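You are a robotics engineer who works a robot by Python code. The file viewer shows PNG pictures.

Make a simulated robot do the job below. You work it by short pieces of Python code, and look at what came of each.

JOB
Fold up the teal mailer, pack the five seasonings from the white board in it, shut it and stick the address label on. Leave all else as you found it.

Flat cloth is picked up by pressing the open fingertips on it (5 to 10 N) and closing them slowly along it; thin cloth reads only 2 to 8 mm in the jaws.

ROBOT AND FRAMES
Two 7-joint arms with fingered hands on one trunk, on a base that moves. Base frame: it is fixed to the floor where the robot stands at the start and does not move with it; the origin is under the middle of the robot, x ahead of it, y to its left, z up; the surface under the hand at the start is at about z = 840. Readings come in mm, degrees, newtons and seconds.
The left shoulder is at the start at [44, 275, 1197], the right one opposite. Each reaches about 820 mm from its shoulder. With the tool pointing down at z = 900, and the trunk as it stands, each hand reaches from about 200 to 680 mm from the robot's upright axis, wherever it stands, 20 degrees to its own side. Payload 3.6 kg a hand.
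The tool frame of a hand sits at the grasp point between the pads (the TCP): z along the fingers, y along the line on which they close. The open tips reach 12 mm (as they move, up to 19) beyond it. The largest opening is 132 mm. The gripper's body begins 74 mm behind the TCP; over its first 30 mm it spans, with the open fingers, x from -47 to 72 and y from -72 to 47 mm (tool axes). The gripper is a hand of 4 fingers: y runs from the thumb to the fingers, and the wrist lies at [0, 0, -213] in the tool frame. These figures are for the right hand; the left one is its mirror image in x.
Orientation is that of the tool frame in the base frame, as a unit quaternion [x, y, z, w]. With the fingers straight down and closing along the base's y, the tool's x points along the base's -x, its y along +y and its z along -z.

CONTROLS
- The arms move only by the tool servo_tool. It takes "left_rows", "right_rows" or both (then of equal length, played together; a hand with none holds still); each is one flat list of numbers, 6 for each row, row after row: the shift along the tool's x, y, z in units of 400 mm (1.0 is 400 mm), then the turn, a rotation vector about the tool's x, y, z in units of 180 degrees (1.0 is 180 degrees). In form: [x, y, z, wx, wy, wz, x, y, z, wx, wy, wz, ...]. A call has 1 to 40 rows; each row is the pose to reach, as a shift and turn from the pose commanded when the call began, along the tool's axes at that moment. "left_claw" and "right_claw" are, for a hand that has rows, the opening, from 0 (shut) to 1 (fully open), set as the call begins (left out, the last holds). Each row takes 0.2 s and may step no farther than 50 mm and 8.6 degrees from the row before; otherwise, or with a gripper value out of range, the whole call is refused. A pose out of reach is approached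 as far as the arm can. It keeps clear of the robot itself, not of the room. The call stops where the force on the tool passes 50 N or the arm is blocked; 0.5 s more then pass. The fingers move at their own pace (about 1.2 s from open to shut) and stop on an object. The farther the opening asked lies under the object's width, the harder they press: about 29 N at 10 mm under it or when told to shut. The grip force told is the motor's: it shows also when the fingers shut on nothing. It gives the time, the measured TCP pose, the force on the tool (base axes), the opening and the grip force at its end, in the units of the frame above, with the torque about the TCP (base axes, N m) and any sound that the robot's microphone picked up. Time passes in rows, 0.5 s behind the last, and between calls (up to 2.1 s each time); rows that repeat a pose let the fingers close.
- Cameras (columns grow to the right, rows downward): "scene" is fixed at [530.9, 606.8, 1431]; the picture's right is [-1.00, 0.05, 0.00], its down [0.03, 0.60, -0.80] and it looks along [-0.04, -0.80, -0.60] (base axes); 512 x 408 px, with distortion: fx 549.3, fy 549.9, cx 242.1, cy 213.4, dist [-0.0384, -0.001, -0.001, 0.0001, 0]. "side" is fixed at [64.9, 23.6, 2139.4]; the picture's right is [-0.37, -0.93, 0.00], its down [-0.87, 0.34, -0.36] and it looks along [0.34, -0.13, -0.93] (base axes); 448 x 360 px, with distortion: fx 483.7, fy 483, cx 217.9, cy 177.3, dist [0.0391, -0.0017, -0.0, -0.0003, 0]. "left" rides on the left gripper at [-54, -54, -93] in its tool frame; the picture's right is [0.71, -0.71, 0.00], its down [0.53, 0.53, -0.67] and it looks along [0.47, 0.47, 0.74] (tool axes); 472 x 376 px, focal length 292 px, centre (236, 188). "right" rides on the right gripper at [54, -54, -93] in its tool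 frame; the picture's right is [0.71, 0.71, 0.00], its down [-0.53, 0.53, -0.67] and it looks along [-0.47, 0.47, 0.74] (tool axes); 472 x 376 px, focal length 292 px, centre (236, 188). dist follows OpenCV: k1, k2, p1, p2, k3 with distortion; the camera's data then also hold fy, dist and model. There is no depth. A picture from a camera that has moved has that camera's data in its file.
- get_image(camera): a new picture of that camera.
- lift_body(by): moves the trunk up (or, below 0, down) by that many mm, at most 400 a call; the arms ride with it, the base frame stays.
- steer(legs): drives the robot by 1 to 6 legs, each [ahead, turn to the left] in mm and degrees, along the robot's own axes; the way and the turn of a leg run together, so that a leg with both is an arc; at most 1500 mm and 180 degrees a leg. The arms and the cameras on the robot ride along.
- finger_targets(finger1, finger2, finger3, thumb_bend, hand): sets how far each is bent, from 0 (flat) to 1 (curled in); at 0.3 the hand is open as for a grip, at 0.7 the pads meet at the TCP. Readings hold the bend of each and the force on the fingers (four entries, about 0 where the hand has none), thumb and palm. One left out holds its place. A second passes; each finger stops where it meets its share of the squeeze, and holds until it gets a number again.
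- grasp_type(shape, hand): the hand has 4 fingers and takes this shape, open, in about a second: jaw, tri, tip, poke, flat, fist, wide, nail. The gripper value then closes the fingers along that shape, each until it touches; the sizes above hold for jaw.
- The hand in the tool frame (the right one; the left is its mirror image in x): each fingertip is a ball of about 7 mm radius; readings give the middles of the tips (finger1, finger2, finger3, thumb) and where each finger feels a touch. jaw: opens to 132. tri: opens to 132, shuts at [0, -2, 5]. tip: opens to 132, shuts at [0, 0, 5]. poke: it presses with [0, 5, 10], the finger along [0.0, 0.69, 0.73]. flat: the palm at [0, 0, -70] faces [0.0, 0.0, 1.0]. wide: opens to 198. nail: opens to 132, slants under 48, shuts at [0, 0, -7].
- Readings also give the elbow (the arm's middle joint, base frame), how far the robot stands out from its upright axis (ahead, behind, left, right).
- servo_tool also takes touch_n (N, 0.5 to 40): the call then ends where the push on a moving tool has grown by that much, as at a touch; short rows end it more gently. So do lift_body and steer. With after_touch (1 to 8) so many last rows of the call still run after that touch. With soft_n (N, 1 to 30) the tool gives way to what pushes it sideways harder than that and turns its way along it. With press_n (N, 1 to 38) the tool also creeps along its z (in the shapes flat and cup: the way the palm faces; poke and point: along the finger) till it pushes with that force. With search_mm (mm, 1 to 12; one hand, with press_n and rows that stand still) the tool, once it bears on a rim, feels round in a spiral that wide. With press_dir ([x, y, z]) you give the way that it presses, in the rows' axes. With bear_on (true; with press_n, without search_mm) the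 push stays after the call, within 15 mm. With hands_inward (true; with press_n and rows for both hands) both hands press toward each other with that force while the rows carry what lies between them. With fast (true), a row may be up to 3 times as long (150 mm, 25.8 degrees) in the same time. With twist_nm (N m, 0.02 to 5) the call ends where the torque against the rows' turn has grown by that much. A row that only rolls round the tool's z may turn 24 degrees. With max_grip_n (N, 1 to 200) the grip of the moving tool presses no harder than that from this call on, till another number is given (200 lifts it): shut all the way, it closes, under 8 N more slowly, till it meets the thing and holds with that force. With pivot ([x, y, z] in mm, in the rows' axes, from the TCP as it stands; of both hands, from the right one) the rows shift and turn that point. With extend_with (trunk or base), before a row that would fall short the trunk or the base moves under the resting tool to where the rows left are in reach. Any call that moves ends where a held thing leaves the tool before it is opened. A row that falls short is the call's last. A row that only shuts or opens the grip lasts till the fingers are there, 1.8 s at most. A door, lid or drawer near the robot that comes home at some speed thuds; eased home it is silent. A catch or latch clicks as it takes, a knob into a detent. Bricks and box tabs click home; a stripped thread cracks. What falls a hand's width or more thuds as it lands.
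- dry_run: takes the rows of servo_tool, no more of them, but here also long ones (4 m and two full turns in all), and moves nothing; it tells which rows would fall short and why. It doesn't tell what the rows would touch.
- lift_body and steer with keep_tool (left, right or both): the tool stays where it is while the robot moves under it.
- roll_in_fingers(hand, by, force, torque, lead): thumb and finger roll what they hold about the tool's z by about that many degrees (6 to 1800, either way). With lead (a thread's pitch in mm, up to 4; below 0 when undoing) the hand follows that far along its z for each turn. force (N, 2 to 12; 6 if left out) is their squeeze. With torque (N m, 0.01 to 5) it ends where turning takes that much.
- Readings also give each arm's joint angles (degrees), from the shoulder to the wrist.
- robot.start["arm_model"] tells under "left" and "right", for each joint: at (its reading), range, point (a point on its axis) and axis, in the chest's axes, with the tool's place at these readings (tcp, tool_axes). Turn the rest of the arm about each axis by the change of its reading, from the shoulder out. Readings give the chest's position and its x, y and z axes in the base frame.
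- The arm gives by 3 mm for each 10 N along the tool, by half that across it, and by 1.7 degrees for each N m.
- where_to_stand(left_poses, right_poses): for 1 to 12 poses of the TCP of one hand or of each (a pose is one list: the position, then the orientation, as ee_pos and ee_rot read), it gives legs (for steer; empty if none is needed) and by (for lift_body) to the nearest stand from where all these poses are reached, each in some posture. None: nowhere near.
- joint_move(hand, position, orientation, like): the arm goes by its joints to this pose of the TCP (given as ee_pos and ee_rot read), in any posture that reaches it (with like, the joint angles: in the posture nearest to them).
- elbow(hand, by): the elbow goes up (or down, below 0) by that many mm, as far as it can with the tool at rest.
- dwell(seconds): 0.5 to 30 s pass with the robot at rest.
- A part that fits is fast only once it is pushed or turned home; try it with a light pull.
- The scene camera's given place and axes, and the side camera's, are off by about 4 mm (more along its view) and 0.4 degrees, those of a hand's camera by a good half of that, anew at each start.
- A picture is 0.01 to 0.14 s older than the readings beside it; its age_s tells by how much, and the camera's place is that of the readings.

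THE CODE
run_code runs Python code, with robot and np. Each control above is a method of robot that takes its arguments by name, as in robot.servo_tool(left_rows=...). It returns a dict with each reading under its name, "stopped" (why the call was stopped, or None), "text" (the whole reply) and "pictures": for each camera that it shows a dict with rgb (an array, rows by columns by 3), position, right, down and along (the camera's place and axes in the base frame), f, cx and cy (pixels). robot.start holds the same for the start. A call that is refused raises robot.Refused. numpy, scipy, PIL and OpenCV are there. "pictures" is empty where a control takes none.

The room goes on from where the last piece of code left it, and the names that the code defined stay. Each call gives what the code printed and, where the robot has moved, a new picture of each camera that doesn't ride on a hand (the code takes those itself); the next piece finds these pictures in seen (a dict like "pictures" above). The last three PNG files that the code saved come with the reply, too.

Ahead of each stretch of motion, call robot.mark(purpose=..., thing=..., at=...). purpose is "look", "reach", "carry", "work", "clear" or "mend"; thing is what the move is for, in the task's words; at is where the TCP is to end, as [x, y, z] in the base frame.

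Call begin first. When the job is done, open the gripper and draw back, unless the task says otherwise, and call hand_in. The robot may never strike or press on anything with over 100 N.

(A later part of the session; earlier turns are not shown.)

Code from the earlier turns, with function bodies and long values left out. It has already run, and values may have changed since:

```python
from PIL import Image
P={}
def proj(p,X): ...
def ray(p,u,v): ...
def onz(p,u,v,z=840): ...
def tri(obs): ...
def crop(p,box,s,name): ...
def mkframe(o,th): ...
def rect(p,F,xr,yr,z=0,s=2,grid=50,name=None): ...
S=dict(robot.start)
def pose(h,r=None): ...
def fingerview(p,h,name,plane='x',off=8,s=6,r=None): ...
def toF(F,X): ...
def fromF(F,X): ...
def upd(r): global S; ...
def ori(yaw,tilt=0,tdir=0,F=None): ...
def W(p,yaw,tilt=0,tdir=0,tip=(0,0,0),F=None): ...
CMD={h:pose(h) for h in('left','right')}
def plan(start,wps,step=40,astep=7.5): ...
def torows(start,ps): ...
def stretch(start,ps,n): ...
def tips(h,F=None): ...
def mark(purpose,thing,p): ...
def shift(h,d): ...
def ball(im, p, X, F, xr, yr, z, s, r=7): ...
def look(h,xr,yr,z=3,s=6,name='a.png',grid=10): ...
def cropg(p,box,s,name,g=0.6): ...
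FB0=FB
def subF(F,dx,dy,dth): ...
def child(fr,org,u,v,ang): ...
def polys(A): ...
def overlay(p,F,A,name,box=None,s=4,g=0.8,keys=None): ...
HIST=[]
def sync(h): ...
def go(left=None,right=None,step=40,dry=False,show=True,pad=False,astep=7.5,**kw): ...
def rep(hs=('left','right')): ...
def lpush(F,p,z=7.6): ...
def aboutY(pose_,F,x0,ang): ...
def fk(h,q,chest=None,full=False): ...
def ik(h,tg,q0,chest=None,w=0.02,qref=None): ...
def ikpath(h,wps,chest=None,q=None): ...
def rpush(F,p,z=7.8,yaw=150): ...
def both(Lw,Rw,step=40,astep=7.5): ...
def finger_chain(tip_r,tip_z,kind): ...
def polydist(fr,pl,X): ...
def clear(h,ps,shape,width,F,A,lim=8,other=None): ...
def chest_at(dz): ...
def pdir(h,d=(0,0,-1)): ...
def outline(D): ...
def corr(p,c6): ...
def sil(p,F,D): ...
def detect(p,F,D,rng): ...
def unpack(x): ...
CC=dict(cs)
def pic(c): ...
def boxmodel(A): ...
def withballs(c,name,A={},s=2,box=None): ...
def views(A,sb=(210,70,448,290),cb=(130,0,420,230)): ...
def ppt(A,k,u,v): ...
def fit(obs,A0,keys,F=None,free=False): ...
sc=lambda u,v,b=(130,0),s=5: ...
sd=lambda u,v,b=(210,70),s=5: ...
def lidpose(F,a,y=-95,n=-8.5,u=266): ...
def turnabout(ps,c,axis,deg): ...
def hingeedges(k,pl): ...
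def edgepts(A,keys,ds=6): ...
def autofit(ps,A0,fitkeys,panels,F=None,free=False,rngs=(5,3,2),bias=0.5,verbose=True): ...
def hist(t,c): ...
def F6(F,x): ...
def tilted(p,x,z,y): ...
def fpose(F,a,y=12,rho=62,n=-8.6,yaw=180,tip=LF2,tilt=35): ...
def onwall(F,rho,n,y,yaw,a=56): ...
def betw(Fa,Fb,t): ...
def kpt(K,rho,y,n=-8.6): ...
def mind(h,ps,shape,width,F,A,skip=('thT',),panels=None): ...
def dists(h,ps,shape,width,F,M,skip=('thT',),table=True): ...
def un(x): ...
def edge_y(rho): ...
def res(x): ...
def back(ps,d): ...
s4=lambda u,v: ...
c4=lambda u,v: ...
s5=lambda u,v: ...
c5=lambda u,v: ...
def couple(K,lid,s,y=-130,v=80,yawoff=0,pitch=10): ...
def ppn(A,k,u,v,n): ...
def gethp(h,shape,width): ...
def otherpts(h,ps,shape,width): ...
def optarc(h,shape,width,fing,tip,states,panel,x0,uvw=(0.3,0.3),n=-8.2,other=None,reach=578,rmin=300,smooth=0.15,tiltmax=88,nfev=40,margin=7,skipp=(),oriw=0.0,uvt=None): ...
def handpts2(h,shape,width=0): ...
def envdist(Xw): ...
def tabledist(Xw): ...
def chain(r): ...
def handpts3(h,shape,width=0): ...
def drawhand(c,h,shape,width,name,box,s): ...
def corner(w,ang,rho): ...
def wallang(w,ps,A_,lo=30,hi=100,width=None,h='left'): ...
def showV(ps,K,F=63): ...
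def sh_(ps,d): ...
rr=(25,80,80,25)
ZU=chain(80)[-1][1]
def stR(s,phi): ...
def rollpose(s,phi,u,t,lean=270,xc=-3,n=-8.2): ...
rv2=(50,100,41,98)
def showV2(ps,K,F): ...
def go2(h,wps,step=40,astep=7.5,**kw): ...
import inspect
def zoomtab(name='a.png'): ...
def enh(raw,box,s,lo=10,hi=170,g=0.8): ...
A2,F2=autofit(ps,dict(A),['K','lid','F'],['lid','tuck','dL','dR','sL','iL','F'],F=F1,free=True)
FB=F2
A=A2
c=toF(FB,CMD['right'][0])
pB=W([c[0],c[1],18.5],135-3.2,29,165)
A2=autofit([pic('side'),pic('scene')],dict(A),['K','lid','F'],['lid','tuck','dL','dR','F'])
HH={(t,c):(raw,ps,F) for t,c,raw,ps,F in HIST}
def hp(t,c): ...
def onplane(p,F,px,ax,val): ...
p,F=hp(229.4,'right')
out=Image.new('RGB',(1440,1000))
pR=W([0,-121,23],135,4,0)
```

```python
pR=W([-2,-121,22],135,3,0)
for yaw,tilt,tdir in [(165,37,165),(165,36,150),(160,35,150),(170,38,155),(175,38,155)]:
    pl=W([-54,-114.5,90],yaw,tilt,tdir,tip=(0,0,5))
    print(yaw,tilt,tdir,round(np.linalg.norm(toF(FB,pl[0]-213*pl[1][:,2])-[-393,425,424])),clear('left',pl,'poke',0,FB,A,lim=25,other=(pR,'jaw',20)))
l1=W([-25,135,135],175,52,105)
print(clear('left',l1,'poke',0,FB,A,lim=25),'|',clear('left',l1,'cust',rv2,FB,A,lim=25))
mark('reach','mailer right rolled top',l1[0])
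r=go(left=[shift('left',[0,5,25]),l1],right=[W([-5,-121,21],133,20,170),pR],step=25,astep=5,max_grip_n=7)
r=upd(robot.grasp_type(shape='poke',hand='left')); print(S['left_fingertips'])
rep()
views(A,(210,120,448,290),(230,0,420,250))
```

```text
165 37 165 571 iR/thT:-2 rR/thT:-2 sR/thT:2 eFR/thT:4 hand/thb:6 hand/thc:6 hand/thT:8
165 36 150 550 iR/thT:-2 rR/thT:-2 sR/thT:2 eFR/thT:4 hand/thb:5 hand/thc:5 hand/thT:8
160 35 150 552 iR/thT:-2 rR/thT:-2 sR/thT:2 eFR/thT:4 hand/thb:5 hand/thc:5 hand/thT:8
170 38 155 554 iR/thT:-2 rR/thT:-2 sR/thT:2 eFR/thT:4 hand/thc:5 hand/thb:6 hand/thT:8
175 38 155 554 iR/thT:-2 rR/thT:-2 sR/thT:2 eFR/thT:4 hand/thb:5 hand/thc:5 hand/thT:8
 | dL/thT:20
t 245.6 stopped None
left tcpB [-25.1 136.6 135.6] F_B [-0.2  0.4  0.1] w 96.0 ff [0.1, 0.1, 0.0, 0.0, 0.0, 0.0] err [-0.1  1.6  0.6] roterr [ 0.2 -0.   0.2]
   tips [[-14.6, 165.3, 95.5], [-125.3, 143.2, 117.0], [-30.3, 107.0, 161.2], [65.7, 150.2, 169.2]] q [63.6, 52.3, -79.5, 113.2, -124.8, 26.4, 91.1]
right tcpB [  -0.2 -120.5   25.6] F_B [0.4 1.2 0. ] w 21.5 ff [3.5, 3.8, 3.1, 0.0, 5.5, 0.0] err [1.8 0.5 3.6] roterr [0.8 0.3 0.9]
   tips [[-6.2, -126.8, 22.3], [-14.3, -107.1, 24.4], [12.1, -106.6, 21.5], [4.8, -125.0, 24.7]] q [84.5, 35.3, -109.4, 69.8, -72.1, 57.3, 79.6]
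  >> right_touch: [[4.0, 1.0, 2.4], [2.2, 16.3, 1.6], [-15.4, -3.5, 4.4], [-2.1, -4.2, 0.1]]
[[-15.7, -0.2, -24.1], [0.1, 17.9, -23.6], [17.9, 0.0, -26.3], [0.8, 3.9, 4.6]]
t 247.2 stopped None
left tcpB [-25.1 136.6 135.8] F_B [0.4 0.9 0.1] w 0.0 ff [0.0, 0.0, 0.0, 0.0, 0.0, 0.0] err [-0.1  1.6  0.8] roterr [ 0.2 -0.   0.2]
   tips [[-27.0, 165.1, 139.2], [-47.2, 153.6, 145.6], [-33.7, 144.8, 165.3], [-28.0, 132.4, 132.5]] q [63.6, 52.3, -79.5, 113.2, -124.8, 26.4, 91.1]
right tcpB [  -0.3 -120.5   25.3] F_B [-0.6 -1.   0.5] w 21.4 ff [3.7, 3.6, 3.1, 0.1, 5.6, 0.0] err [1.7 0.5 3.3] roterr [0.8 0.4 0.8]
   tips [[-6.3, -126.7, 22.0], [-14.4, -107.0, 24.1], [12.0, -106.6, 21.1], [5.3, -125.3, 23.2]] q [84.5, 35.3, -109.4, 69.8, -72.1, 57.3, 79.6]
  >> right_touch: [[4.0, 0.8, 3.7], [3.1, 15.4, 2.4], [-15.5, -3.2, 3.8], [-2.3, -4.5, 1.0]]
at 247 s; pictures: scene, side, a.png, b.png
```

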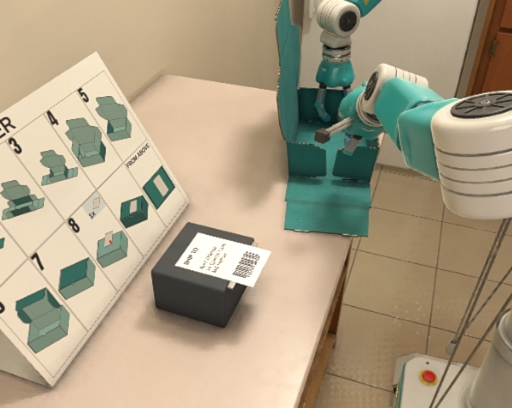

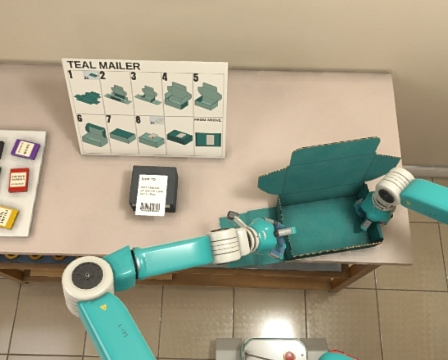

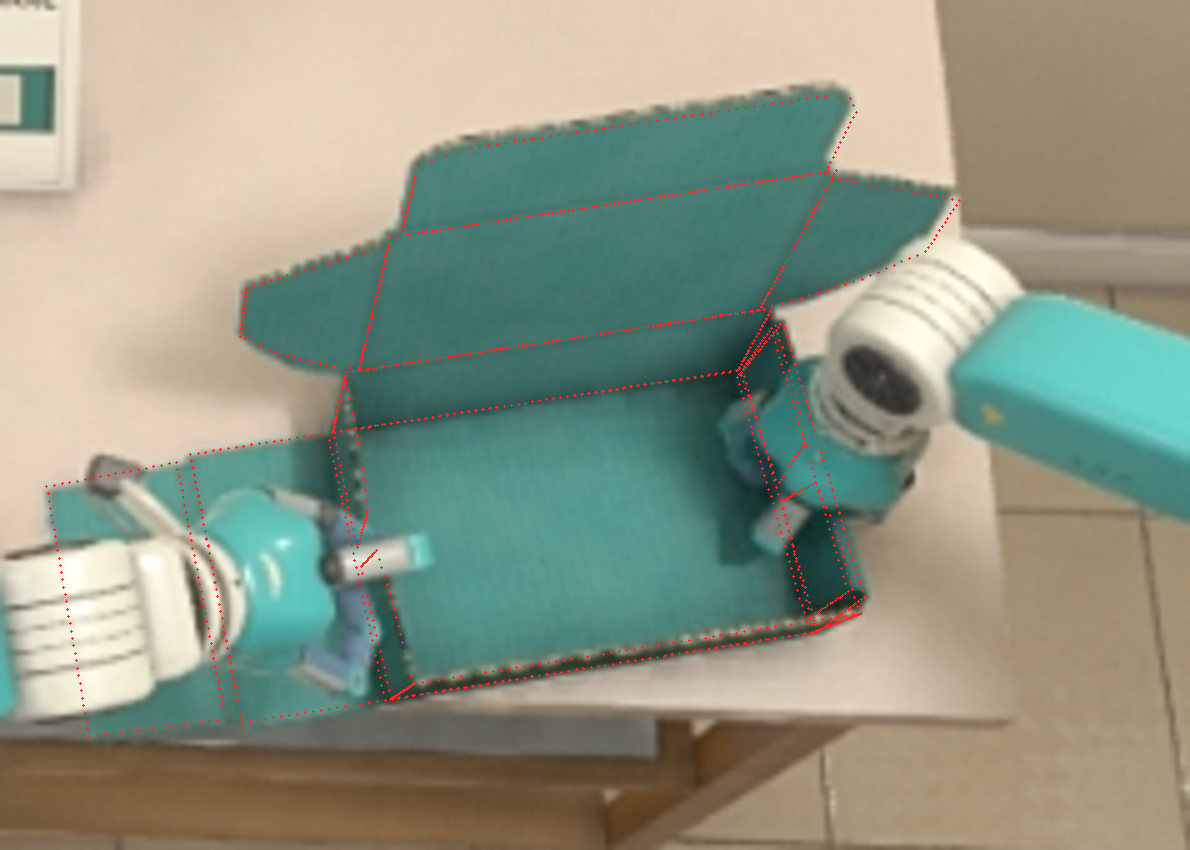

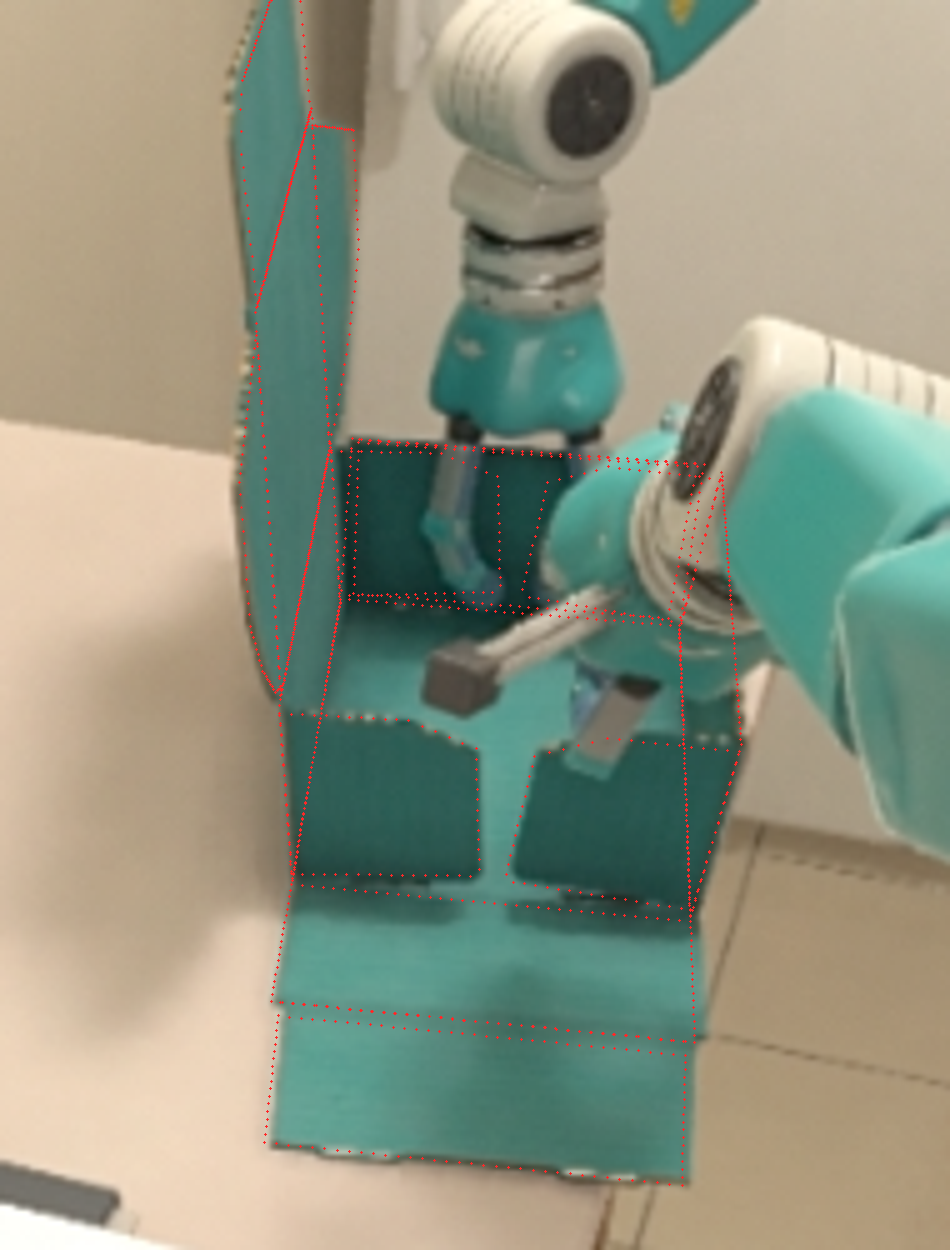

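```python
PT=(0.5,3.9,4.6)
pl=W([-59,-114.5,90],170,38,155,tip=PT)
l2=W([-50,-10,128],172,43,135,tip=PT); l3=W([-59,-112,108],170,38,155,tip=PT)
for q in plan(CMD['left'],[l2,l3,pl],30): print(toF(FB,q[0]).round(),clear('left',q,'poke',0,FB,A,lim=20,other=(pose('right'),'jaw',20)))
go(left=[l2,l3,pl],dry=True)
```

```text
[-30. 107. 135.] 
[-35.  78. 134.] 
[-39.  50. 134.] 
[-44.  21. 134.] 
[-49.  -7. 133.] 
[-51. -33. 128.] 
[-54. -59. 124.] 
[-56. -85. 119.] hand/thT:18
[ -58. -111.  114.] hand/thT:10 hand/thb:12 hand/thc:12 iR/thT:18 rR/thT:18
[ -58. -113.   96.] iR/thT:0 rR/thT:0 sR/thT:4 eFR/thT:6 hand/thb:9 hand/thc:9 F/f2b:11
8 rows left hand would fall short: row 7, 8 (row 7: the arm would meet the robot's body; short by 19.0 mm and 3.0 degrees; the last pose is in reach with the trunk moved by -350.0 mm; with extend_with the robot looks for a place from which the rows are in reach) []
at 247 s; pictures: scene, side
```

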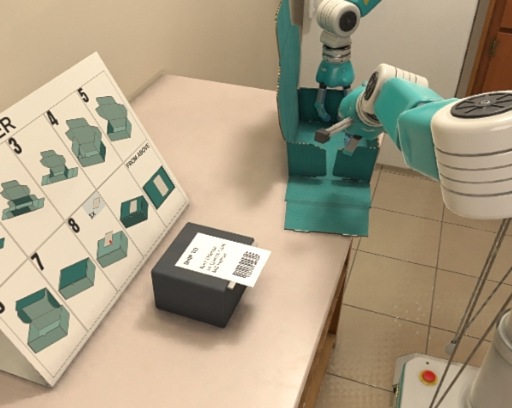

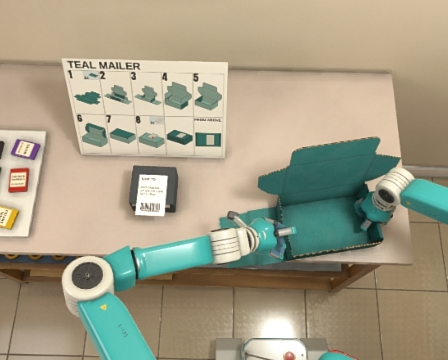

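```python
import io,contextlib
def dry(h,wps):
    with contextlib.redirect_stdout(io.StringIO()): r=go(**{h:wps},dry=True)
    return r['text'].split('\n')[0][:150]
for yaw,tilt,tdir in [(170,38,135),(170,38,120),(180,40,125),(190,40,120),(160,30,135),(170,30,150),(170,25,160),(200,40,135),(210,42,135)]:
    pl=W([-59,-114.5,90],yaw,tilt,tdir,tip=PT); l3=sh_(pl,[0,2,18]); l2=W([-50,-10,128],(175+yaw)/2,(52+tilt)/2,(105+tdir)/2,tip=PT)
    fd=pl[1]@np.array([0,.69,.73])@FB[1]
    print(yaw,tilt,tdir,fd.round(2),clear('left',pl,'poke',0,FB,A,lim=14,other=(pose('right'),'jaw',20)),'\n    ',dry('left',[l2,l3,pl]))
```

```text
170 38 135 [-0.3 -0.3 -0.9] iR/thT:0 rR/thT:0 sR/thT:3 eFR/thT:6 hand/thb:6 hand/thc:7 iR/thc:10 
     every row is in reach
170 38 120 [-0.4 -0.3 -0.8] iR/thT:0 rR/thT:0 sR/thT:3 hand/thb:4 hand/thc:5 eFR/thT:6 iR/thc:9 
     every row is in reach
180 40 125 [-0.4 -0.5 -0.8] iR/thT:0 rR/thT:0 sR/thT:3 hand/thb:5 eFR/thT:6 hand/thc:7 iR/thc:8 
     every row is in reach
190 40 120 [-0.4 -0.6 -0.7] iR/thT:-1 rR/thT:-1 sR/thT:3 eFR/thT:5 hand/thb:6 hand/thc:7 F/f1a:8 
     every row is in reach
160 30 135 [-0.3 -0.1 -0.9] iR/thT:0 rR/thT:0 sR/thT:3 hand/thb:4 eFR/thT:6 hand/thc:6 hand/tha:9 
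     left hand would fall short: row 7, 8 (row 7: the arm would meet the robot's body; short by 5.0 mm and 1.0 degrees; the last pose is in reach with the 
170 30 150 [-0.3 -0.1 -1. ] iR/thT:0 rR/thT:0 sR/thT:3 eFR/thT:6 hand/thb:6 hand/thc:7 iR/thc:10 
     left hand would fall short: row 7, 8 (row 7: the arm would meet the robot's body; short by 18.0 mm and 3.0 degrees; the last pose is in reach with the
170 25 160 [-0.3 -0.  -0.9] iR/thT:0 rR/thT:0 sR/thT:3 hand/thb:5 eFR/thT:6 hand/thc:6 hand/tha:9 
     left hand would fall short: row 7, 8 (row 7: the arm would meet the robot's body; short by 30.0 mm and 6.0 degrees; no clear posture reaches the last 
200 40 135 [-0.3 -0.6 -0.8] iR/thT:-1 rR/thT:-1 sR/thT:3 F/f1b:5 eFR/thT:6 F/f1a:7 iR/thc:8 
     every row is in reach
210 42 135 [-0.2 -0.7 -0.7] iR/thT:-1 rR/thT:-1 F/f1b:1 sR/thT:3 eFR/thT:5 F/f1c:6 F/f1a:7 
     every row is in reach
at 247 s; pictures: scene, side
```

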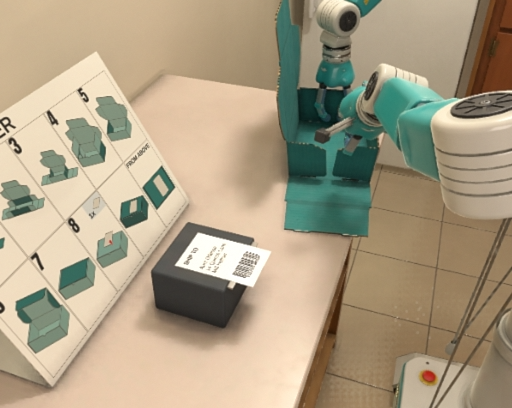

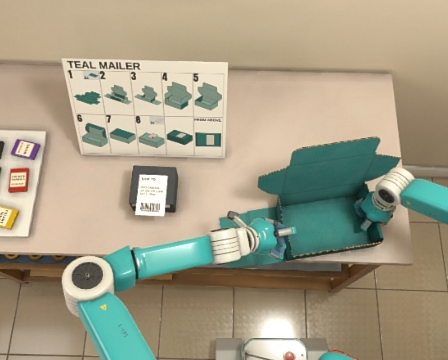

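```python
pl=W([-63,-114.5,90],168,41,135,tip=PT); l3=sh_(pl,[-2,3,16]); l2=W([-52,-10,126],171,46,122,tip=PT)
print(clear('left',pl,'poke',0,FB,A,lim=14,other=(pose('right'),'jaw',20)),dry('left',[l2,l3,pl]))
mark('reach','mailer right rolled top',l3[0])
go(left=[l2,l3],step=35)
pic('left'); withballs('left','a.png',A,2); enh(P['left'],(0,0,472,376),3,5,170).save('b.png')
pic('right'); withballs('right','c.png',A,2)
```

```text
iR/thT:0 rR/thT:0 sR/thT:3 eFR/thT:6 iR/thc:10 rR/thc:10 hand/thb:11 every row is in reach
t 249.5 stopped None
left tcpB [ -64.8 -109.3  112. ] F_B [ 0.4 -0.4 -0.1] w 0.0 ff [0.0, 0.0, 0.0, 0.1, 0.0, 0.0] err [-1.1 -0.1  0.6] roterr [0.2 0.1 0.1]
   tips [[-71.1, -78.9, 125.0], [-94.4, -95.3, 122.6], [-82.8, -114.0, 139.8], [-61.9, -111.7, 107.8]] q [77.8, -2.9, -80.4, 73.3, -143.3, 62.2, 100.3]
at 250 s; pictures: scene, side, a.png, b.png, c.png
```

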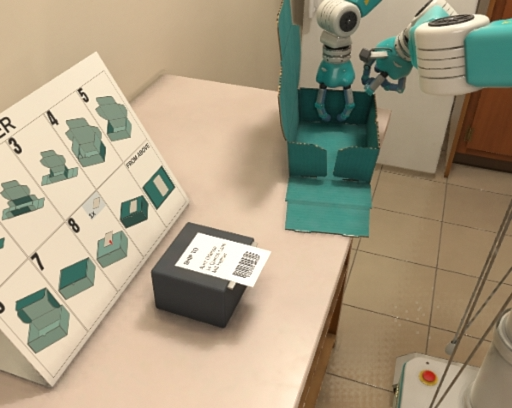

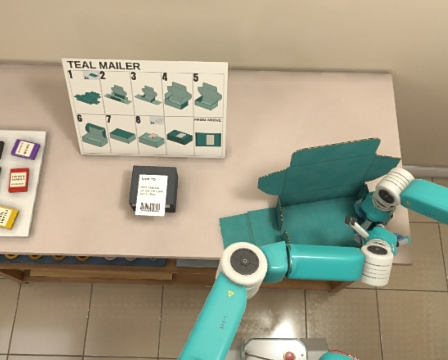

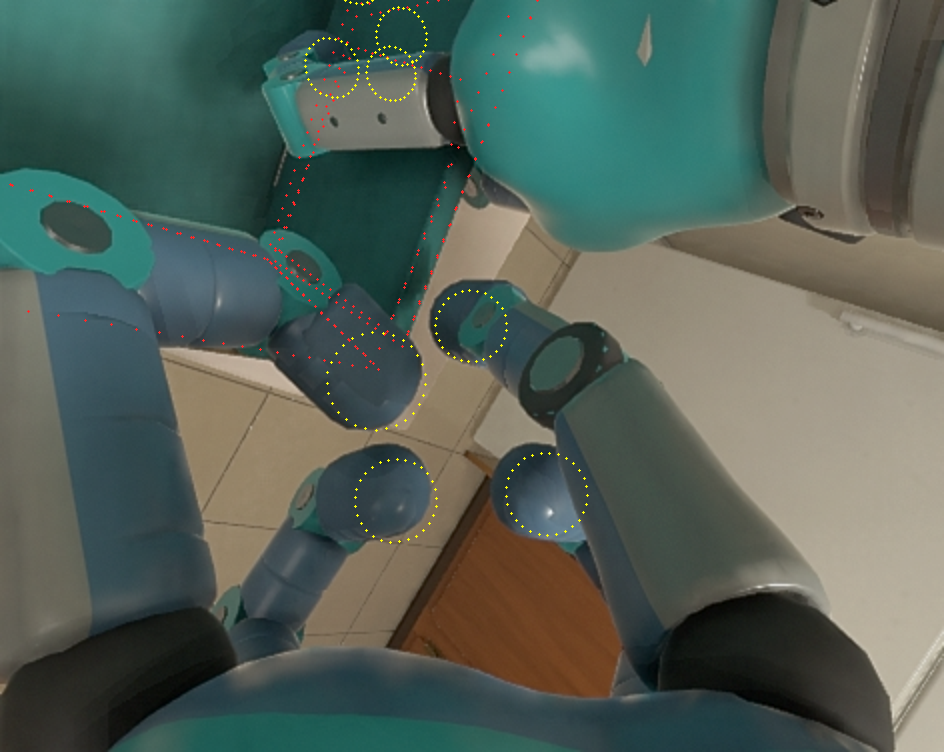

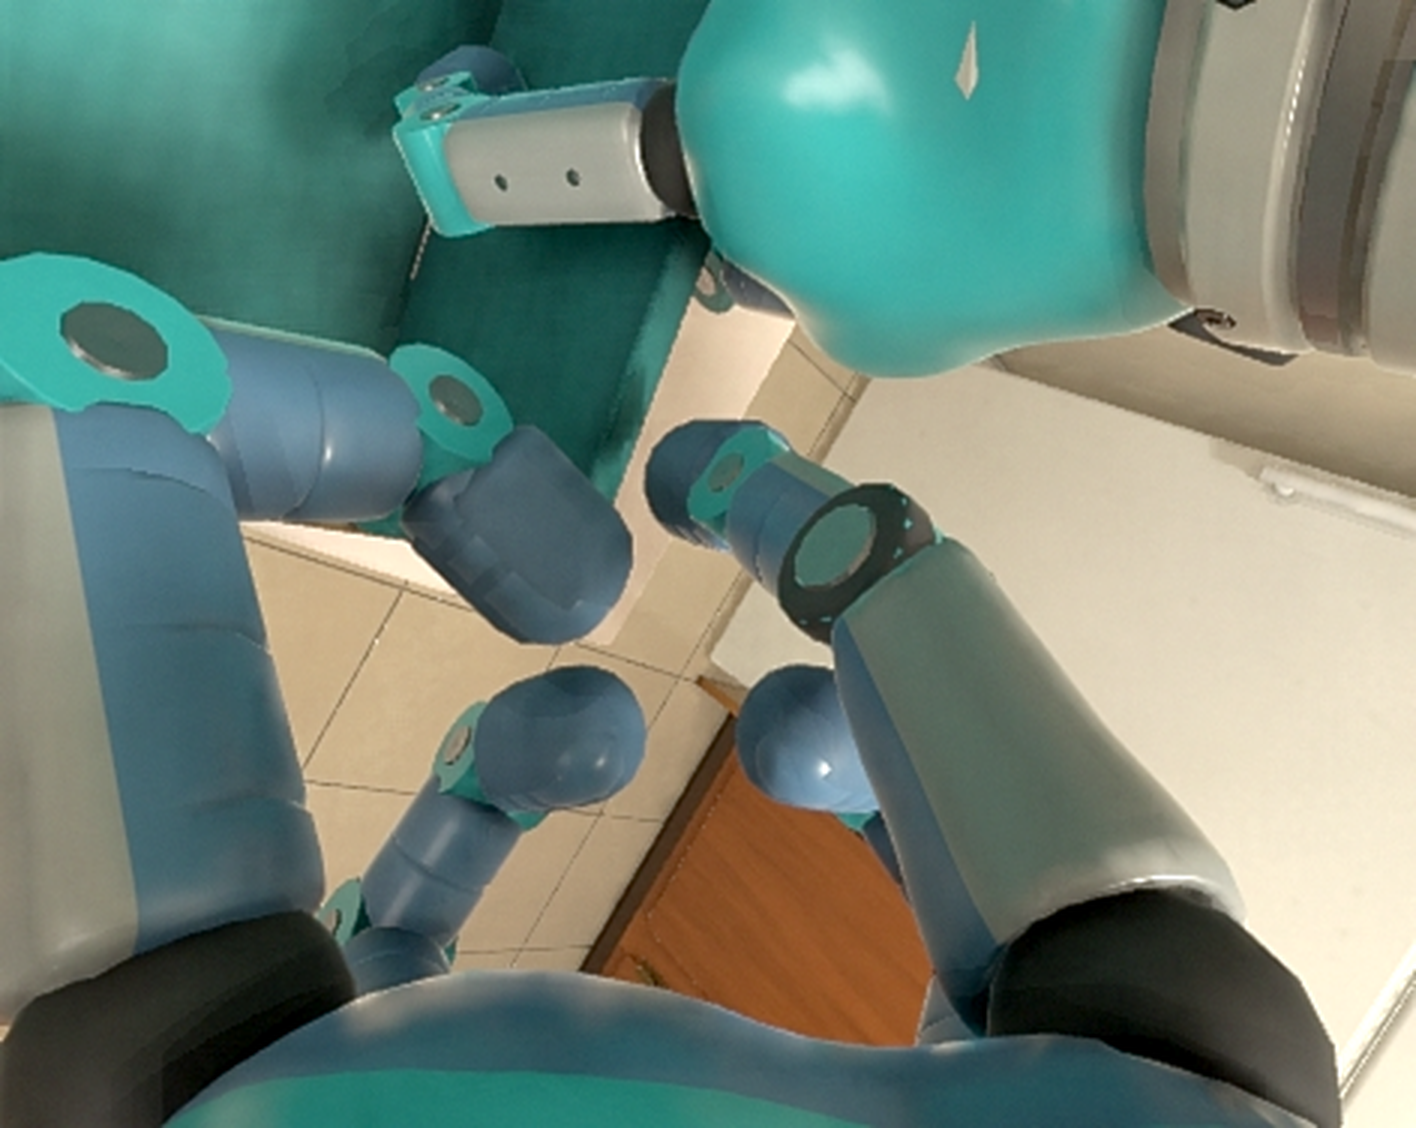

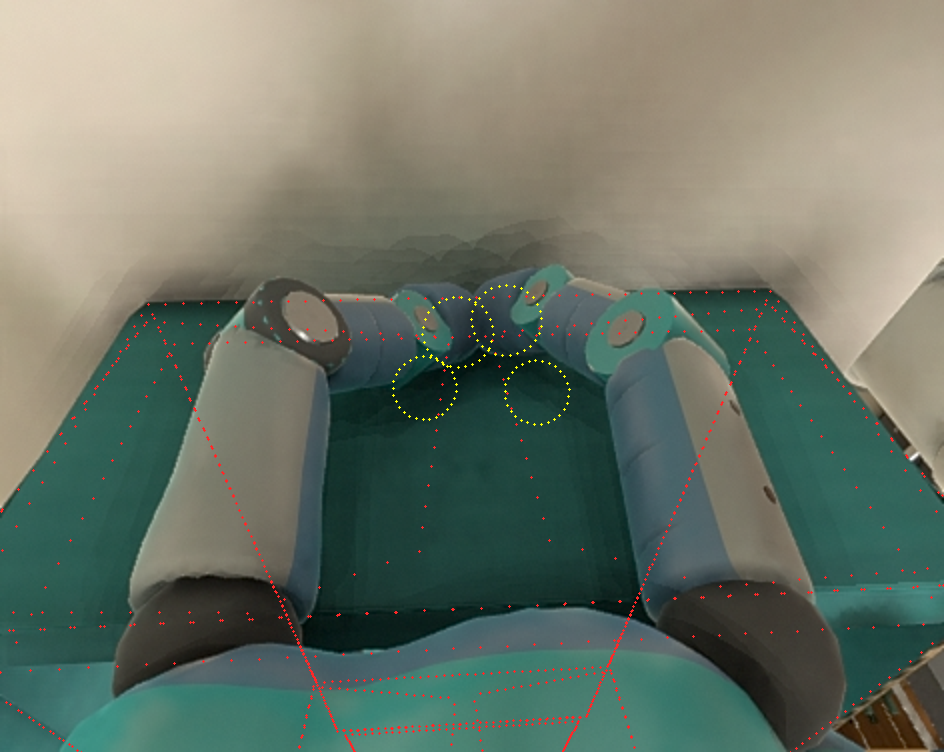

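```python
pl=W([-62,-115.3,84],168,41,135,tip=PT)
mark('work','mailer right inner wall tabs',pl[0])
def snd(): print([l for l in S['text'].split('\n') if not l.startswith(('left','right','trunk','robot x','stands','chest'))])
go(left=[sh_(pl,[0,0,11]),pl],step=5,touch_n=6); snd()
go(left=[CMD['left']]*5,press_n=20,press_dir=pdir('left'),bear_on=True); snd()
rep(['right'])
pic('left'); enh(P['left'],(80,0,300,220),5,5,150).save('b.png'); zoomtab()
```

```text
t 251.6 stopped stopped in row 6 (left hand): the force on the tool changed by as much as was asked; the commanded pose now lies on the row's line, as far along as the tool got
left tcpB [ -61.3 -113.4   93.3] F_B [-0.7 -0.1  1.9] w 0.0 ff [0.0, 0.0, 0.1, 0.0, 2.6, 0.0] err [-0.2  0.1  0.5] roterr [0. 0. 0.]
   tips [[-67.6, -83.0, 106.2], [-90.9, -99.3, 103.7], [-79.5, -118.1, 120.9], [-58.7, -115.2, 89.8]] q [76.2, -4.6, -81.7, 69.9, -145.1, 59.9, 100.1]
  >> left_touch: [-, -, -, [-3.8, -0.3, 13.5]]
['time: 251.6', "stopped in row 6 (left hand): the force on the tool changed by as much as was asked; the commanded pose now lies on the row's line, as far along as the tool got"]
t 253.1 stopped None
left tcpB [ -64.7 -112.    91.9] F_B [-1.5  2.  20.9] w 0.0 ff [0.0, 0.1, 0.0, 0.0, 19.4, 0.1] err [-1.4  1.5  5.1] roterr [0. 0. 0.]
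   tips [[-71.1, -81.5, 104.4], [-94.4, -97.8, 101.9], [-83.1, -116.3, 119.4], [-60.4, -115.6, 87.2]] q [75.8, -4.6, -82.0, 70.2, -146.4, 59.7, 100.7]
  >> left_touch: [-, -, -, [-3.8, -1.9, 14.2]]
  >> heard: click, click
['time: 253.1', 'heard: click, click']
t 253.1 stopped None
right tcpB [  -1.7 -120.7   23.2] F_B [ 2.1 -1.8  0.7] w 20.6 ff [4.3, 3.4, 2.4, 0.0, 5.6, 0.0] err [0.3 0.3 1.2] roterr [0.8 0.4 0.8]
   tips [[-7.7, -126.9, 19.9], [-15.7, -107.2, 22.0], [10.6, -106.8, 19.0], [3.5, -126.4, 21.0]] q [84.3, 35.1, -109.5, 69.5, -72.2, 57.2, 79.5]
  >> right_touch: [[3.5, 1.8, 3.0], [3.1, 16.2, 2.2], [-15.9, -4.1, 4.3], [-2.4, -3.8, 1.6]]
  >> heard: click, click
at 253 s; pictures: scene, side, b.png, a.png
```

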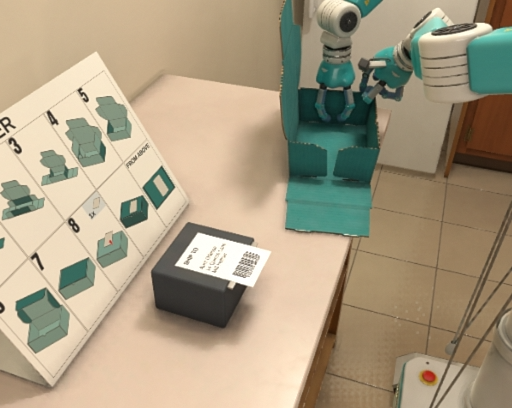

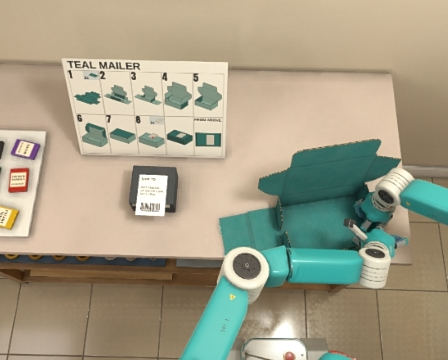

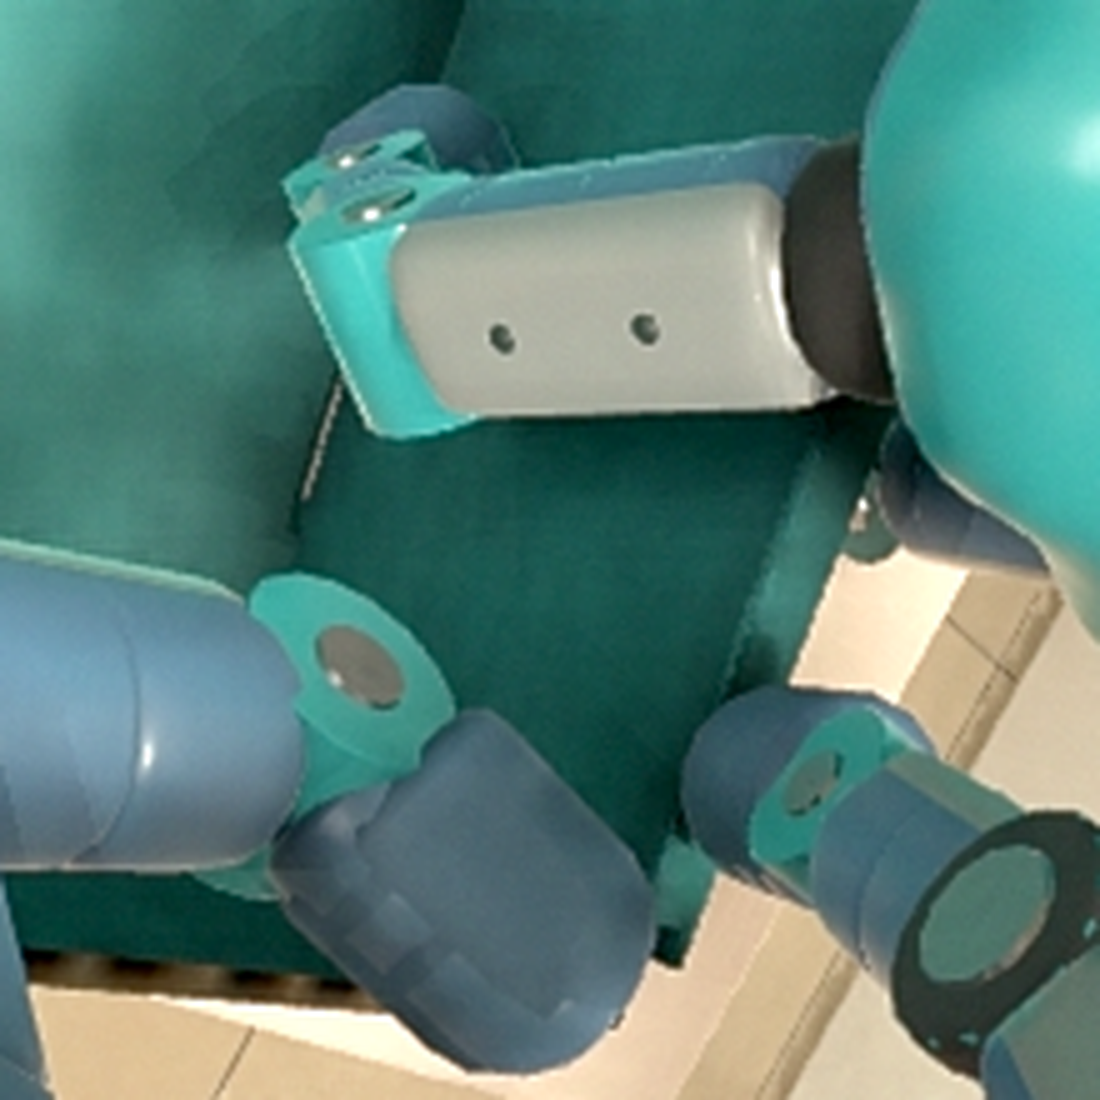

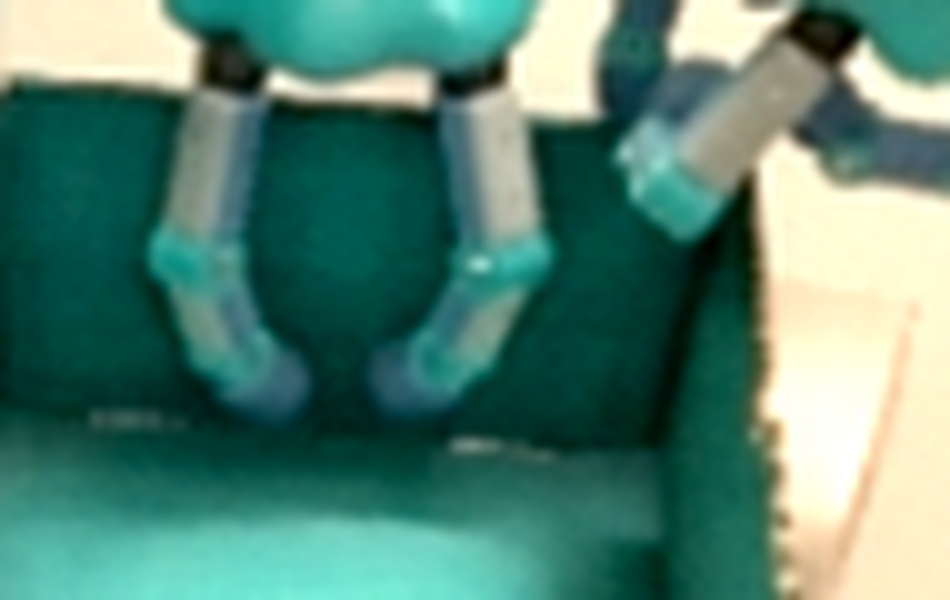

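```python
A.update(rR=86,iR=95)
A,FB=autofit([pic('side'),pic('scene')],dict(A),['K','lid','F','eKL','eFL'],['lid','tuck','dL','dR','sL','iL','F'],free=True)
for y0 in (250,400,550,650):
    print(toF(FB,fromF(FB0,[-167+0.052*y0,y0,0])).round())
print('robot',toF(FB,[*S['robot x, y, heading'][:2],840]), 'disp',[toF(FB,fromF(FB0,[x,y,75])).round() for x in(-67,80) for y in (352,475)])
for y in(-30,-48,-60):
  for t in (0,5,10):
    ph=W([0,y,14],135,t,90); print(y,t,clear('right',ph,'jaw',50,FB,dict(A,sL=90,rL=45,iL=45),lim=25))
print(ZU)
```

```text
{'K': 83.6, 'lid': 0.6, 'F': 84.0, 'eKL': 88.0, 'eFL': 88.0} [-0.6  0.3  0.8] [124, 157] rms 0.48
[-23. 310.   0.]
[  8. 457.   0.]
[ 39. 604.   0.]
[ 60. 702.   0.]
robot [-476.9  167.4    0. ] disp [array([ 79., 397.,  75.]), array([ 98., 518.,  75.]), array([224., 374.,  75.]), array([243., 495.,  75.])]
-30 0 base/f1T:-1 base/f2T:-1 base/f3T:-1 base/thT:-1 table/f1T:2 table/f2T:2 table/f3T:2
-30 5 base/f2T:-3 base/f3T:-3 table/f2T:0 table/f3T:0 base/f1T:1 base/thT:1 table/f1T:4
-30 10 base/f2T:-5 base/f3T:-5 table/f2T:-2 table/f3T:-2 base/f1T:3 base/f2c:3 base/f3c:3
-48 0 base/f1T:-1 base/f2T:-1 base/f3T:-1 base/thT:-1 table/f1T:2 table/f2T:2 table/f3T:2
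-48 5 base/f2T:-3 base/f3T:-3 table/f2T:0 table/f3T:0 base/f1T:1 base/thT:1 table/f1T:4
-48 10 base/f2T:-5 base/f3T:-5 table/f2T:-2 table/f3T:-2 base/f1T:3 base/f2c:3 base/f3c:3
-60 0 base/f1T:-1 base/f2T:-1 base/f3T:-1 base/thT:-1 table/f1T:2 table/f2T:2 table/f3T:2
-60 5 base/f2T:-3 base/f3T:-3 table/f2T:0 table/f3T:0 base/f1T:1 base/thT:1 table/f1T:4
-60 10 base/f2T:-5 base/f3T:-5 table/f2T:-2 table/f3T:-2 base/f1T:3 base/f2c:3 base/f3c:3
0.666666666666667
at 253 s; pictures: none, as the robot has not moved
```

```python
def stL(s,phi): return dict(A,sL=s,rL=phi/2,iL=phi/2,eFL=max(86,min(90,s)),eKL=max(86,min(90,s)))
def rollL(s,phi,u,t,xc=0,n=-8.2):
    p=ppn(stL(s,phi),'iL',u,xc,n); return W(p,225,t,90,tip=(40,40,ZU))
print(ppn(stL(0,0),'iL',60,-60,-8.2),ppn(stL(90,0),'iL',60,-60,-8.2))
sts=[stL(s,0) for s in(0,8,17,27,38,50,62)]
x0=[[290,62,160,58,-57],[284,62,152,58,-57],[272,62,140,58,-57],[258,61,125,59,-57],[243,60,108,60,-57],[230,58,95,61,-57],[225,56,90,61,-57]]
pss,vv=optarc('left','cust',rr,'f2',(0,80,ZU),sts,'iL',x0,uvw=(0.6,1.0),oriw=0.05,rmin=300,margin=7)
for q in pss: print(toF(FB,q[0]).round(),toF(FB,q[0]-213*q[1][:,2]).round(), toF(FB,q[0]+q[1]@[80,0,ZU]).round())
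```

```text
[-60.  267.   -6.8] [-60.  128.2 148.4]
cost 9
{'K': 84, 'lid': 1, 'F': 84, 'tuck': -2, 'dR': 9, 'eFR': 90, 'eKR': 90, 'eKL': 86, 'eFL': 86, 'sR': 90, 'rR': 86, 'iR': 95} [279.  76. 156.  58. -57.] 444 iL/f2T:0 iL/f2c:0 iL/f2b:1
{'K': 84, 'lid': 1, 'F': 84, 'tuck': -2, 'dR': 9, 'eFR': 90, 'eKR': 90, 'eKL': 86, 'eFL': 86, 'sR': 90, 'rR': 86, 'iR': 95, 'sL': 8} [276.  70. 152.  58. -57.] 408 iL/f2T:0 iL/f2b:1 iL/f2c:1
{'K': 84, 'lid': 1, 'F': 84, 'tuck': -2, 'dR': 9, 'eFR': 90, 'eKR': 90, 'eKL': 86, 'eFL': 86, 'sR': 90, 'rR': 86, 'iR': 95, 'sL': 17} [271.  62. 148.  58. -57.] 370 iL/f2T:0 iL/f2b:1 iL/f2c:1
{'K': 84, 'lid': 1, 'F': 84, 'tuck': -2, 'dR': 9, 'eFR': 90, 'eKR': 90, 'eKL': 86, 'eFL': 86, 'sR': 90, 'rR': 86, 'iR': 95, 'sL': 27} [256.  57. 137.  59. -57.] 358 iL/f2T:0 iL/f2c:2 iL/f2b:3
{'K': 84, 'lid': 1, 'F': 84, 'tuck': -2, 'dR': 9, 'eFR': 90, 'eKR': 90, 'eKL': 86, 'eFL': 86, 'sR': 90, 'rR': 86, 'iR': 95, 'sL': 38} [247.  55. 123.  60. -57.] 370 iL/f2T:0 iL/f2c:4
{'K': 84, 'lid': 1, 'F': 84, 'tuck': -2, 'dR': 9, 'eFR': 90, 'eKR': 90, 'eKL': 86, 'eFL': 86, 'sR': 90, 'rR': 86, 'iR': 95, 'sL': 50} [240.  54. 113.  61. -57.] 381 iL/f2T:0 iL/f2c:5
{'K': 84, 'lid': 1, 'F': 84, 'tuck': -2, 'dR': 9, 'eFR': 90, 'eKR': 90, 'eKL': 86, 'eFL': 86, 'sR': 90, 'rR': 86, 'iR': 95, 'sL': 62} [237.  53. 108.  61. -57.] 387 iL/f2T:0
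[-40. 331. -49.] [-230.  414.    1.] [ -8. 364.  16.]
[-40. 331. -28.] [-217.  424.   45.] [  1. 359.  34.]
[-40. 329.  -2.] [-199.  429.   98.] [ 11. 349.  56.]
[-25. 320.  28.] [-157.  442.  143.] [ 29. 322.  86.]
[-16. 299.  49.] [-112.  445.  171.] [ 43. 291. 104.]
[-10. 273.  71.] [-77. 431. 196.] [ 50. 257. 122.]
[ -7. 245.  88.] [-59. 407. 216.] [ 52. 224. 138.]
at 253 s; pictures: none, as the robot has not moved
```

```python
swL=[(70,0,61,54),(82,0,61,52),(90,4,61,50),(90,25,59,44),(90,50,56,34),(90,75,53,22),(90,95,52,12),(90,112,55,5),(90,126,61,1),(90,138,67,0)]
rl=[rollL(*w) for w in swL]
rl[0]=W(ppn(stL(72,0),'iL',61,-57,-8.2),231,53,99,tip=(0,80,ZU))
a0=shift('left',[-3,5,18]); a1=W([-75,20,135],195,48,135); a2=W([-100,230,110],245,60,145); a3=sh_(pss[0],[-45,0,45]); a4=sh_(pss[0],[-38,0,-8]); a5=sh_(pss[0],[0,0,-8])
for q in plan(CMD['left'],[a0,a1,a2],50): print(toF(FB,q[0]).round(),clear('left',q,'poke',0,FB,A,lim=20))
for q in plan(a2,[a3,a4,a5],25): print(toF(FB,q[0]).round(),clear('left',q,'cust',rr,FB,A,lim=20))
print(dry('left',[a0,a1,a2,a3,a4,a5]))
print(dry('left',[a0,a1,a2,a3,a4,a5]+pss+rl))
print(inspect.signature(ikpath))
ph=W([0,-48,14],135,3,90)
for w,q in zip(swL,rl): print(w,clear('left',q,'cust',rr,FB,stL(w[0],w[1]),lim=30,other=(ph,'jaw',50)))
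```

```text
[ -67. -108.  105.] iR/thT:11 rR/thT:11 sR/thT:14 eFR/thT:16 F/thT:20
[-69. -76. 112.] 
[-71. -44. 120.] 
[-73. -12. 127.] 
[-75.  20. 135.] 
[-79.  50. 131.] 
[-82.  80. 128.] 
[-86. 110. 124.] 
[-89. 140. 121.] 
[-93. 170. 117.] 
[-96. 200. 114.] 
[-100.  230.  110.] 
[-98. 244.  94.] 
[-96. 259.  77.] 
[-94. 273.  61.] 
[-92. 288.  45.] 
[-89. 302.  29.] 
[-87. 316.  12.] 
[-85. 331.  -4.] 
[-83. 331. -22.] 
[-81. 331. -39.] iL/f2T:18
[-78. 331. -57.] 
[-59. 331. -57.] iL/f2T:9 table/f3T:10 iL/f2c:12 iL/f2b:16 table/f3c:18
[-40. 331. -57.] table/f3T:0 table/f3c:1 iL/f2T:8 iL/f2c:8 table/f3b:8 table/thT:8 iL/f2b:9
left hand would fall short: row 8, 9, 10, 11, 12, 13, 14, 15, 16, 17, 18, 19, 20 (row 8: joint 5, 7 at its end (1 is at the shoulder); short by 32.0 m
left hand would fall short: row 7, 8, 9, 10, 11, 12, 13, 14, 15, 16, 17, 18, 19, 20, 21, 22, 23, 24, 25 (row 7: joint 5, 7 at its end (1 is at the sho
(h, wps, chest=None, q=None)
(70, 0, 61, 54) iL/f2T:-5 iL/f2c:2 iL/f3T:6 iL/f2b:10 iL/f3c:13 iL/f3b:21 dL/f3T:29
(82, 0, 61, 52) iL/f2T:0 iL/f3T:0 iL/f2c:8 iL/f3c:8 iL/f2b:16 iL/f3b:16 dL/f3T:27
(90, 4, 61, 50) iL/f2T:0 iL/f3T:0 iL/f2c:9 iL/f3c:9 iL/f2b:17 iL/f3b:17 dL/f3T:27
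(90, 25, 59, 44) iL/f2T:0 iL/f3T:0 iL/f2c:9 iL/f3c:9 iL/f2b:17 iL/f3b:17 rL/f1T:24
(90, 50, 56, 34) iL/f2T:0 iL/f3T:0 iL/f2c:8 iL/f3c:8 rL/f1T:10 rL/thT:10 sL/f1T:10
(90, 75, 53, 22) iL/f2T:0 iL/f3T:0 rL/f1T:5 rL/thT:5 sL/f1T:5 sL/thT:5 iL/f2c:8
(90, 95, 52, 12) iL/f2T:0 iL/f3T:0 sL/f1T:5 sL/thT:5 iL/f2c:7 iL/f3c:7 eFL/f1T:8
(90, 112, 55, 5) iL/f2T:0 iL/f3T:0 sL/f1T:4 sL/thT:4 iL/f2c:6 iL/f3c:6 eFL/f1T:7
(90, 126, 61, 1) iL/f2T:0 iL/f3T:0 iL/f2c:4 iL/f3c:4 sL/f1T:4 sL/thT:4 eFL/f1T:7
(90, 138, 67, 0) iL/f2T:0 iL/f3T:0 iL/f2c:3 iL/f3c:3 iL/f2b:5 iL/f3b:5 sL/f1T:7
at 253 s; pictures: scene, side
```

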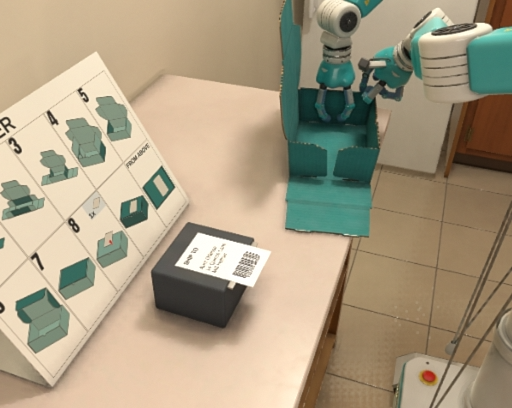

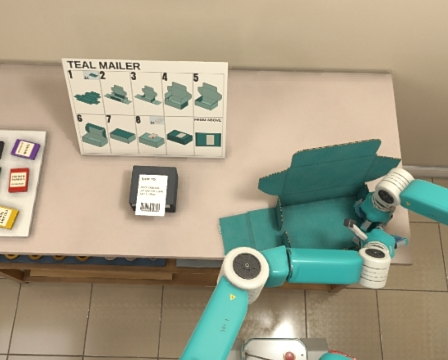

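```python
print([j['range'] for j in robot.start['arm_model']['left']['joints']] if 'joints' in robot.start['arm_model']['left'] else robot.start['arm_model']['left'])
o=ikpath('left',[a0,a1,a2,a3,a4,a5]+pss+rl)
```

```text
{'at': [103.82, 28.31, -65.35, 85.1, -75.46, 100.61, -9.05], 'range': [[-66.0, 170.0], [-23.0, 147.0], [-147.0, 147.0], [2.0, 144.0], [-164.0, 164.0], [-115.0, 115.0], [-172.0, 172.0]], 'point': [[19.0, 214.6, 1.5], [38.5, 275.3, 25.3], [127.6, 286.1, 51.7], [337.7, 282.5, 118.0], [379.2, 198.8, 143.0], [408.8, 8.8, 179.6], [410.0, 8.8, 124.6]], 'axis': [[0.0003, -0.9554, -0.2955], [-0.2397, -0.2869, 0.9275], [-0.9526, -0.115, -0.2818], [0.2961, -0.1359, -0.9454], [-0.1515, 0.9706, -0.187], [0.9872, 0.1581, 0.0209], [-0.0211, -0.0004, 0.9998]], 'slides': [False, False, False, False, False, False, False], 'tcp': [413.3, 8.8, -33.2], 'tool_axes': [[-0.9998, -0.0009, -0.0211], [-0.0009, 1.0, 0.0004], [0.0211, 0.0004, -0.9998]]}
0 [  86.   -3.  -92.   73. -139.   55.  111.] err 0 0 elbow [-255.  189.  356.]
1 [  71.   21.  -84.  111. -158.   71.  140.] err 0 0 elbow [-239.  331.  316.]
2 [ -28.  -20.  -13.  137. -161.   63.   57.] err 6 4 elbow [-657.  203.  127.]
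3 [ -30.    7.  -13.  112. -121.    9.   64.] err 0 0 elbow [-697.  345.  120.]
4 [ -21.   21.  -27.   99. -112.  -11.   68.] err 0 0 elbow [-652.  417.  118.]
5 [ -15.   22.  -27.   95. -103.  -11.   61.] err 0 0 elbow [-618.  422.  110.]
6 [-16.  22. -26.  97. -95. -10.  53.] err 0 0 elbow [-620.  424.  112.]
7 [ -4.  43. -45. 107. -53. -26.  32.] err 0 0 elbow [-558.  515.  156.]
8 [  7.  55. -55. 116. -29. -34.  22.] err 0 0 elbow [-502.  559.  204.]
9 [ 23.  65. -66. 119. -13. -28.  13.] err 0 0 elbow [-444.  582.  266.]
10 [ 40.  69. -78. 116.   0. -16.  10.] err 0 0 elbow [-396.  581.  317.]
11 [ 58.  68. -93. 113.   9.  -7.   9.] err 0 0 elbow [-351.  563.  362.]
12 [  68.   65. -101.  111.   14.   -4.   10.] err 0 0 elbow [-321.  542.  387.]
13 [  78.   59. -109.  105.   12.    6.   17.] err 0 0 elbow [-290.  509.  411.]
14 [  83.   52. -113.   98.    3.   15.   29.] err 0 0 elbow [-266.  473.  422.]
15 [  86.   49. -113.   97.   -3.   13.   38.] err 0 0 elbow [-255.  453.  430.]
16 [  94.   43. -119.   96.   -9.   11.   52.] err 0 0 elbow [-241.  414.  455.]
17 [ 102.   33. -127.   93.  -21.   12.   73.] err 0 0 elbow [-231.  355.  485.]
18 [ 105.   26. -126.   87.  -44.   22.  102.] err 0 0 elbow [-229.  313.  489.]
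19 [ 100.   23. -117.   81.  -63.   39.  117.] err 0 0 elbow [-225.  304.  462.]
20 [  94.   21. -109.   75.  -73.   52.  121.] err 0 0 elbow [-222.  296.  430.]
21 [  90.   18. -104.   71.  -79.   60.  122.] err 0 0 elbow [-223.  289.  402.]
22 [  86.   17. -100.   69.  -84.   63.  122.] err 0 0 elbow [-225.  292.  380.]
at 253 s; pictures: none, as the robot has not moved
```

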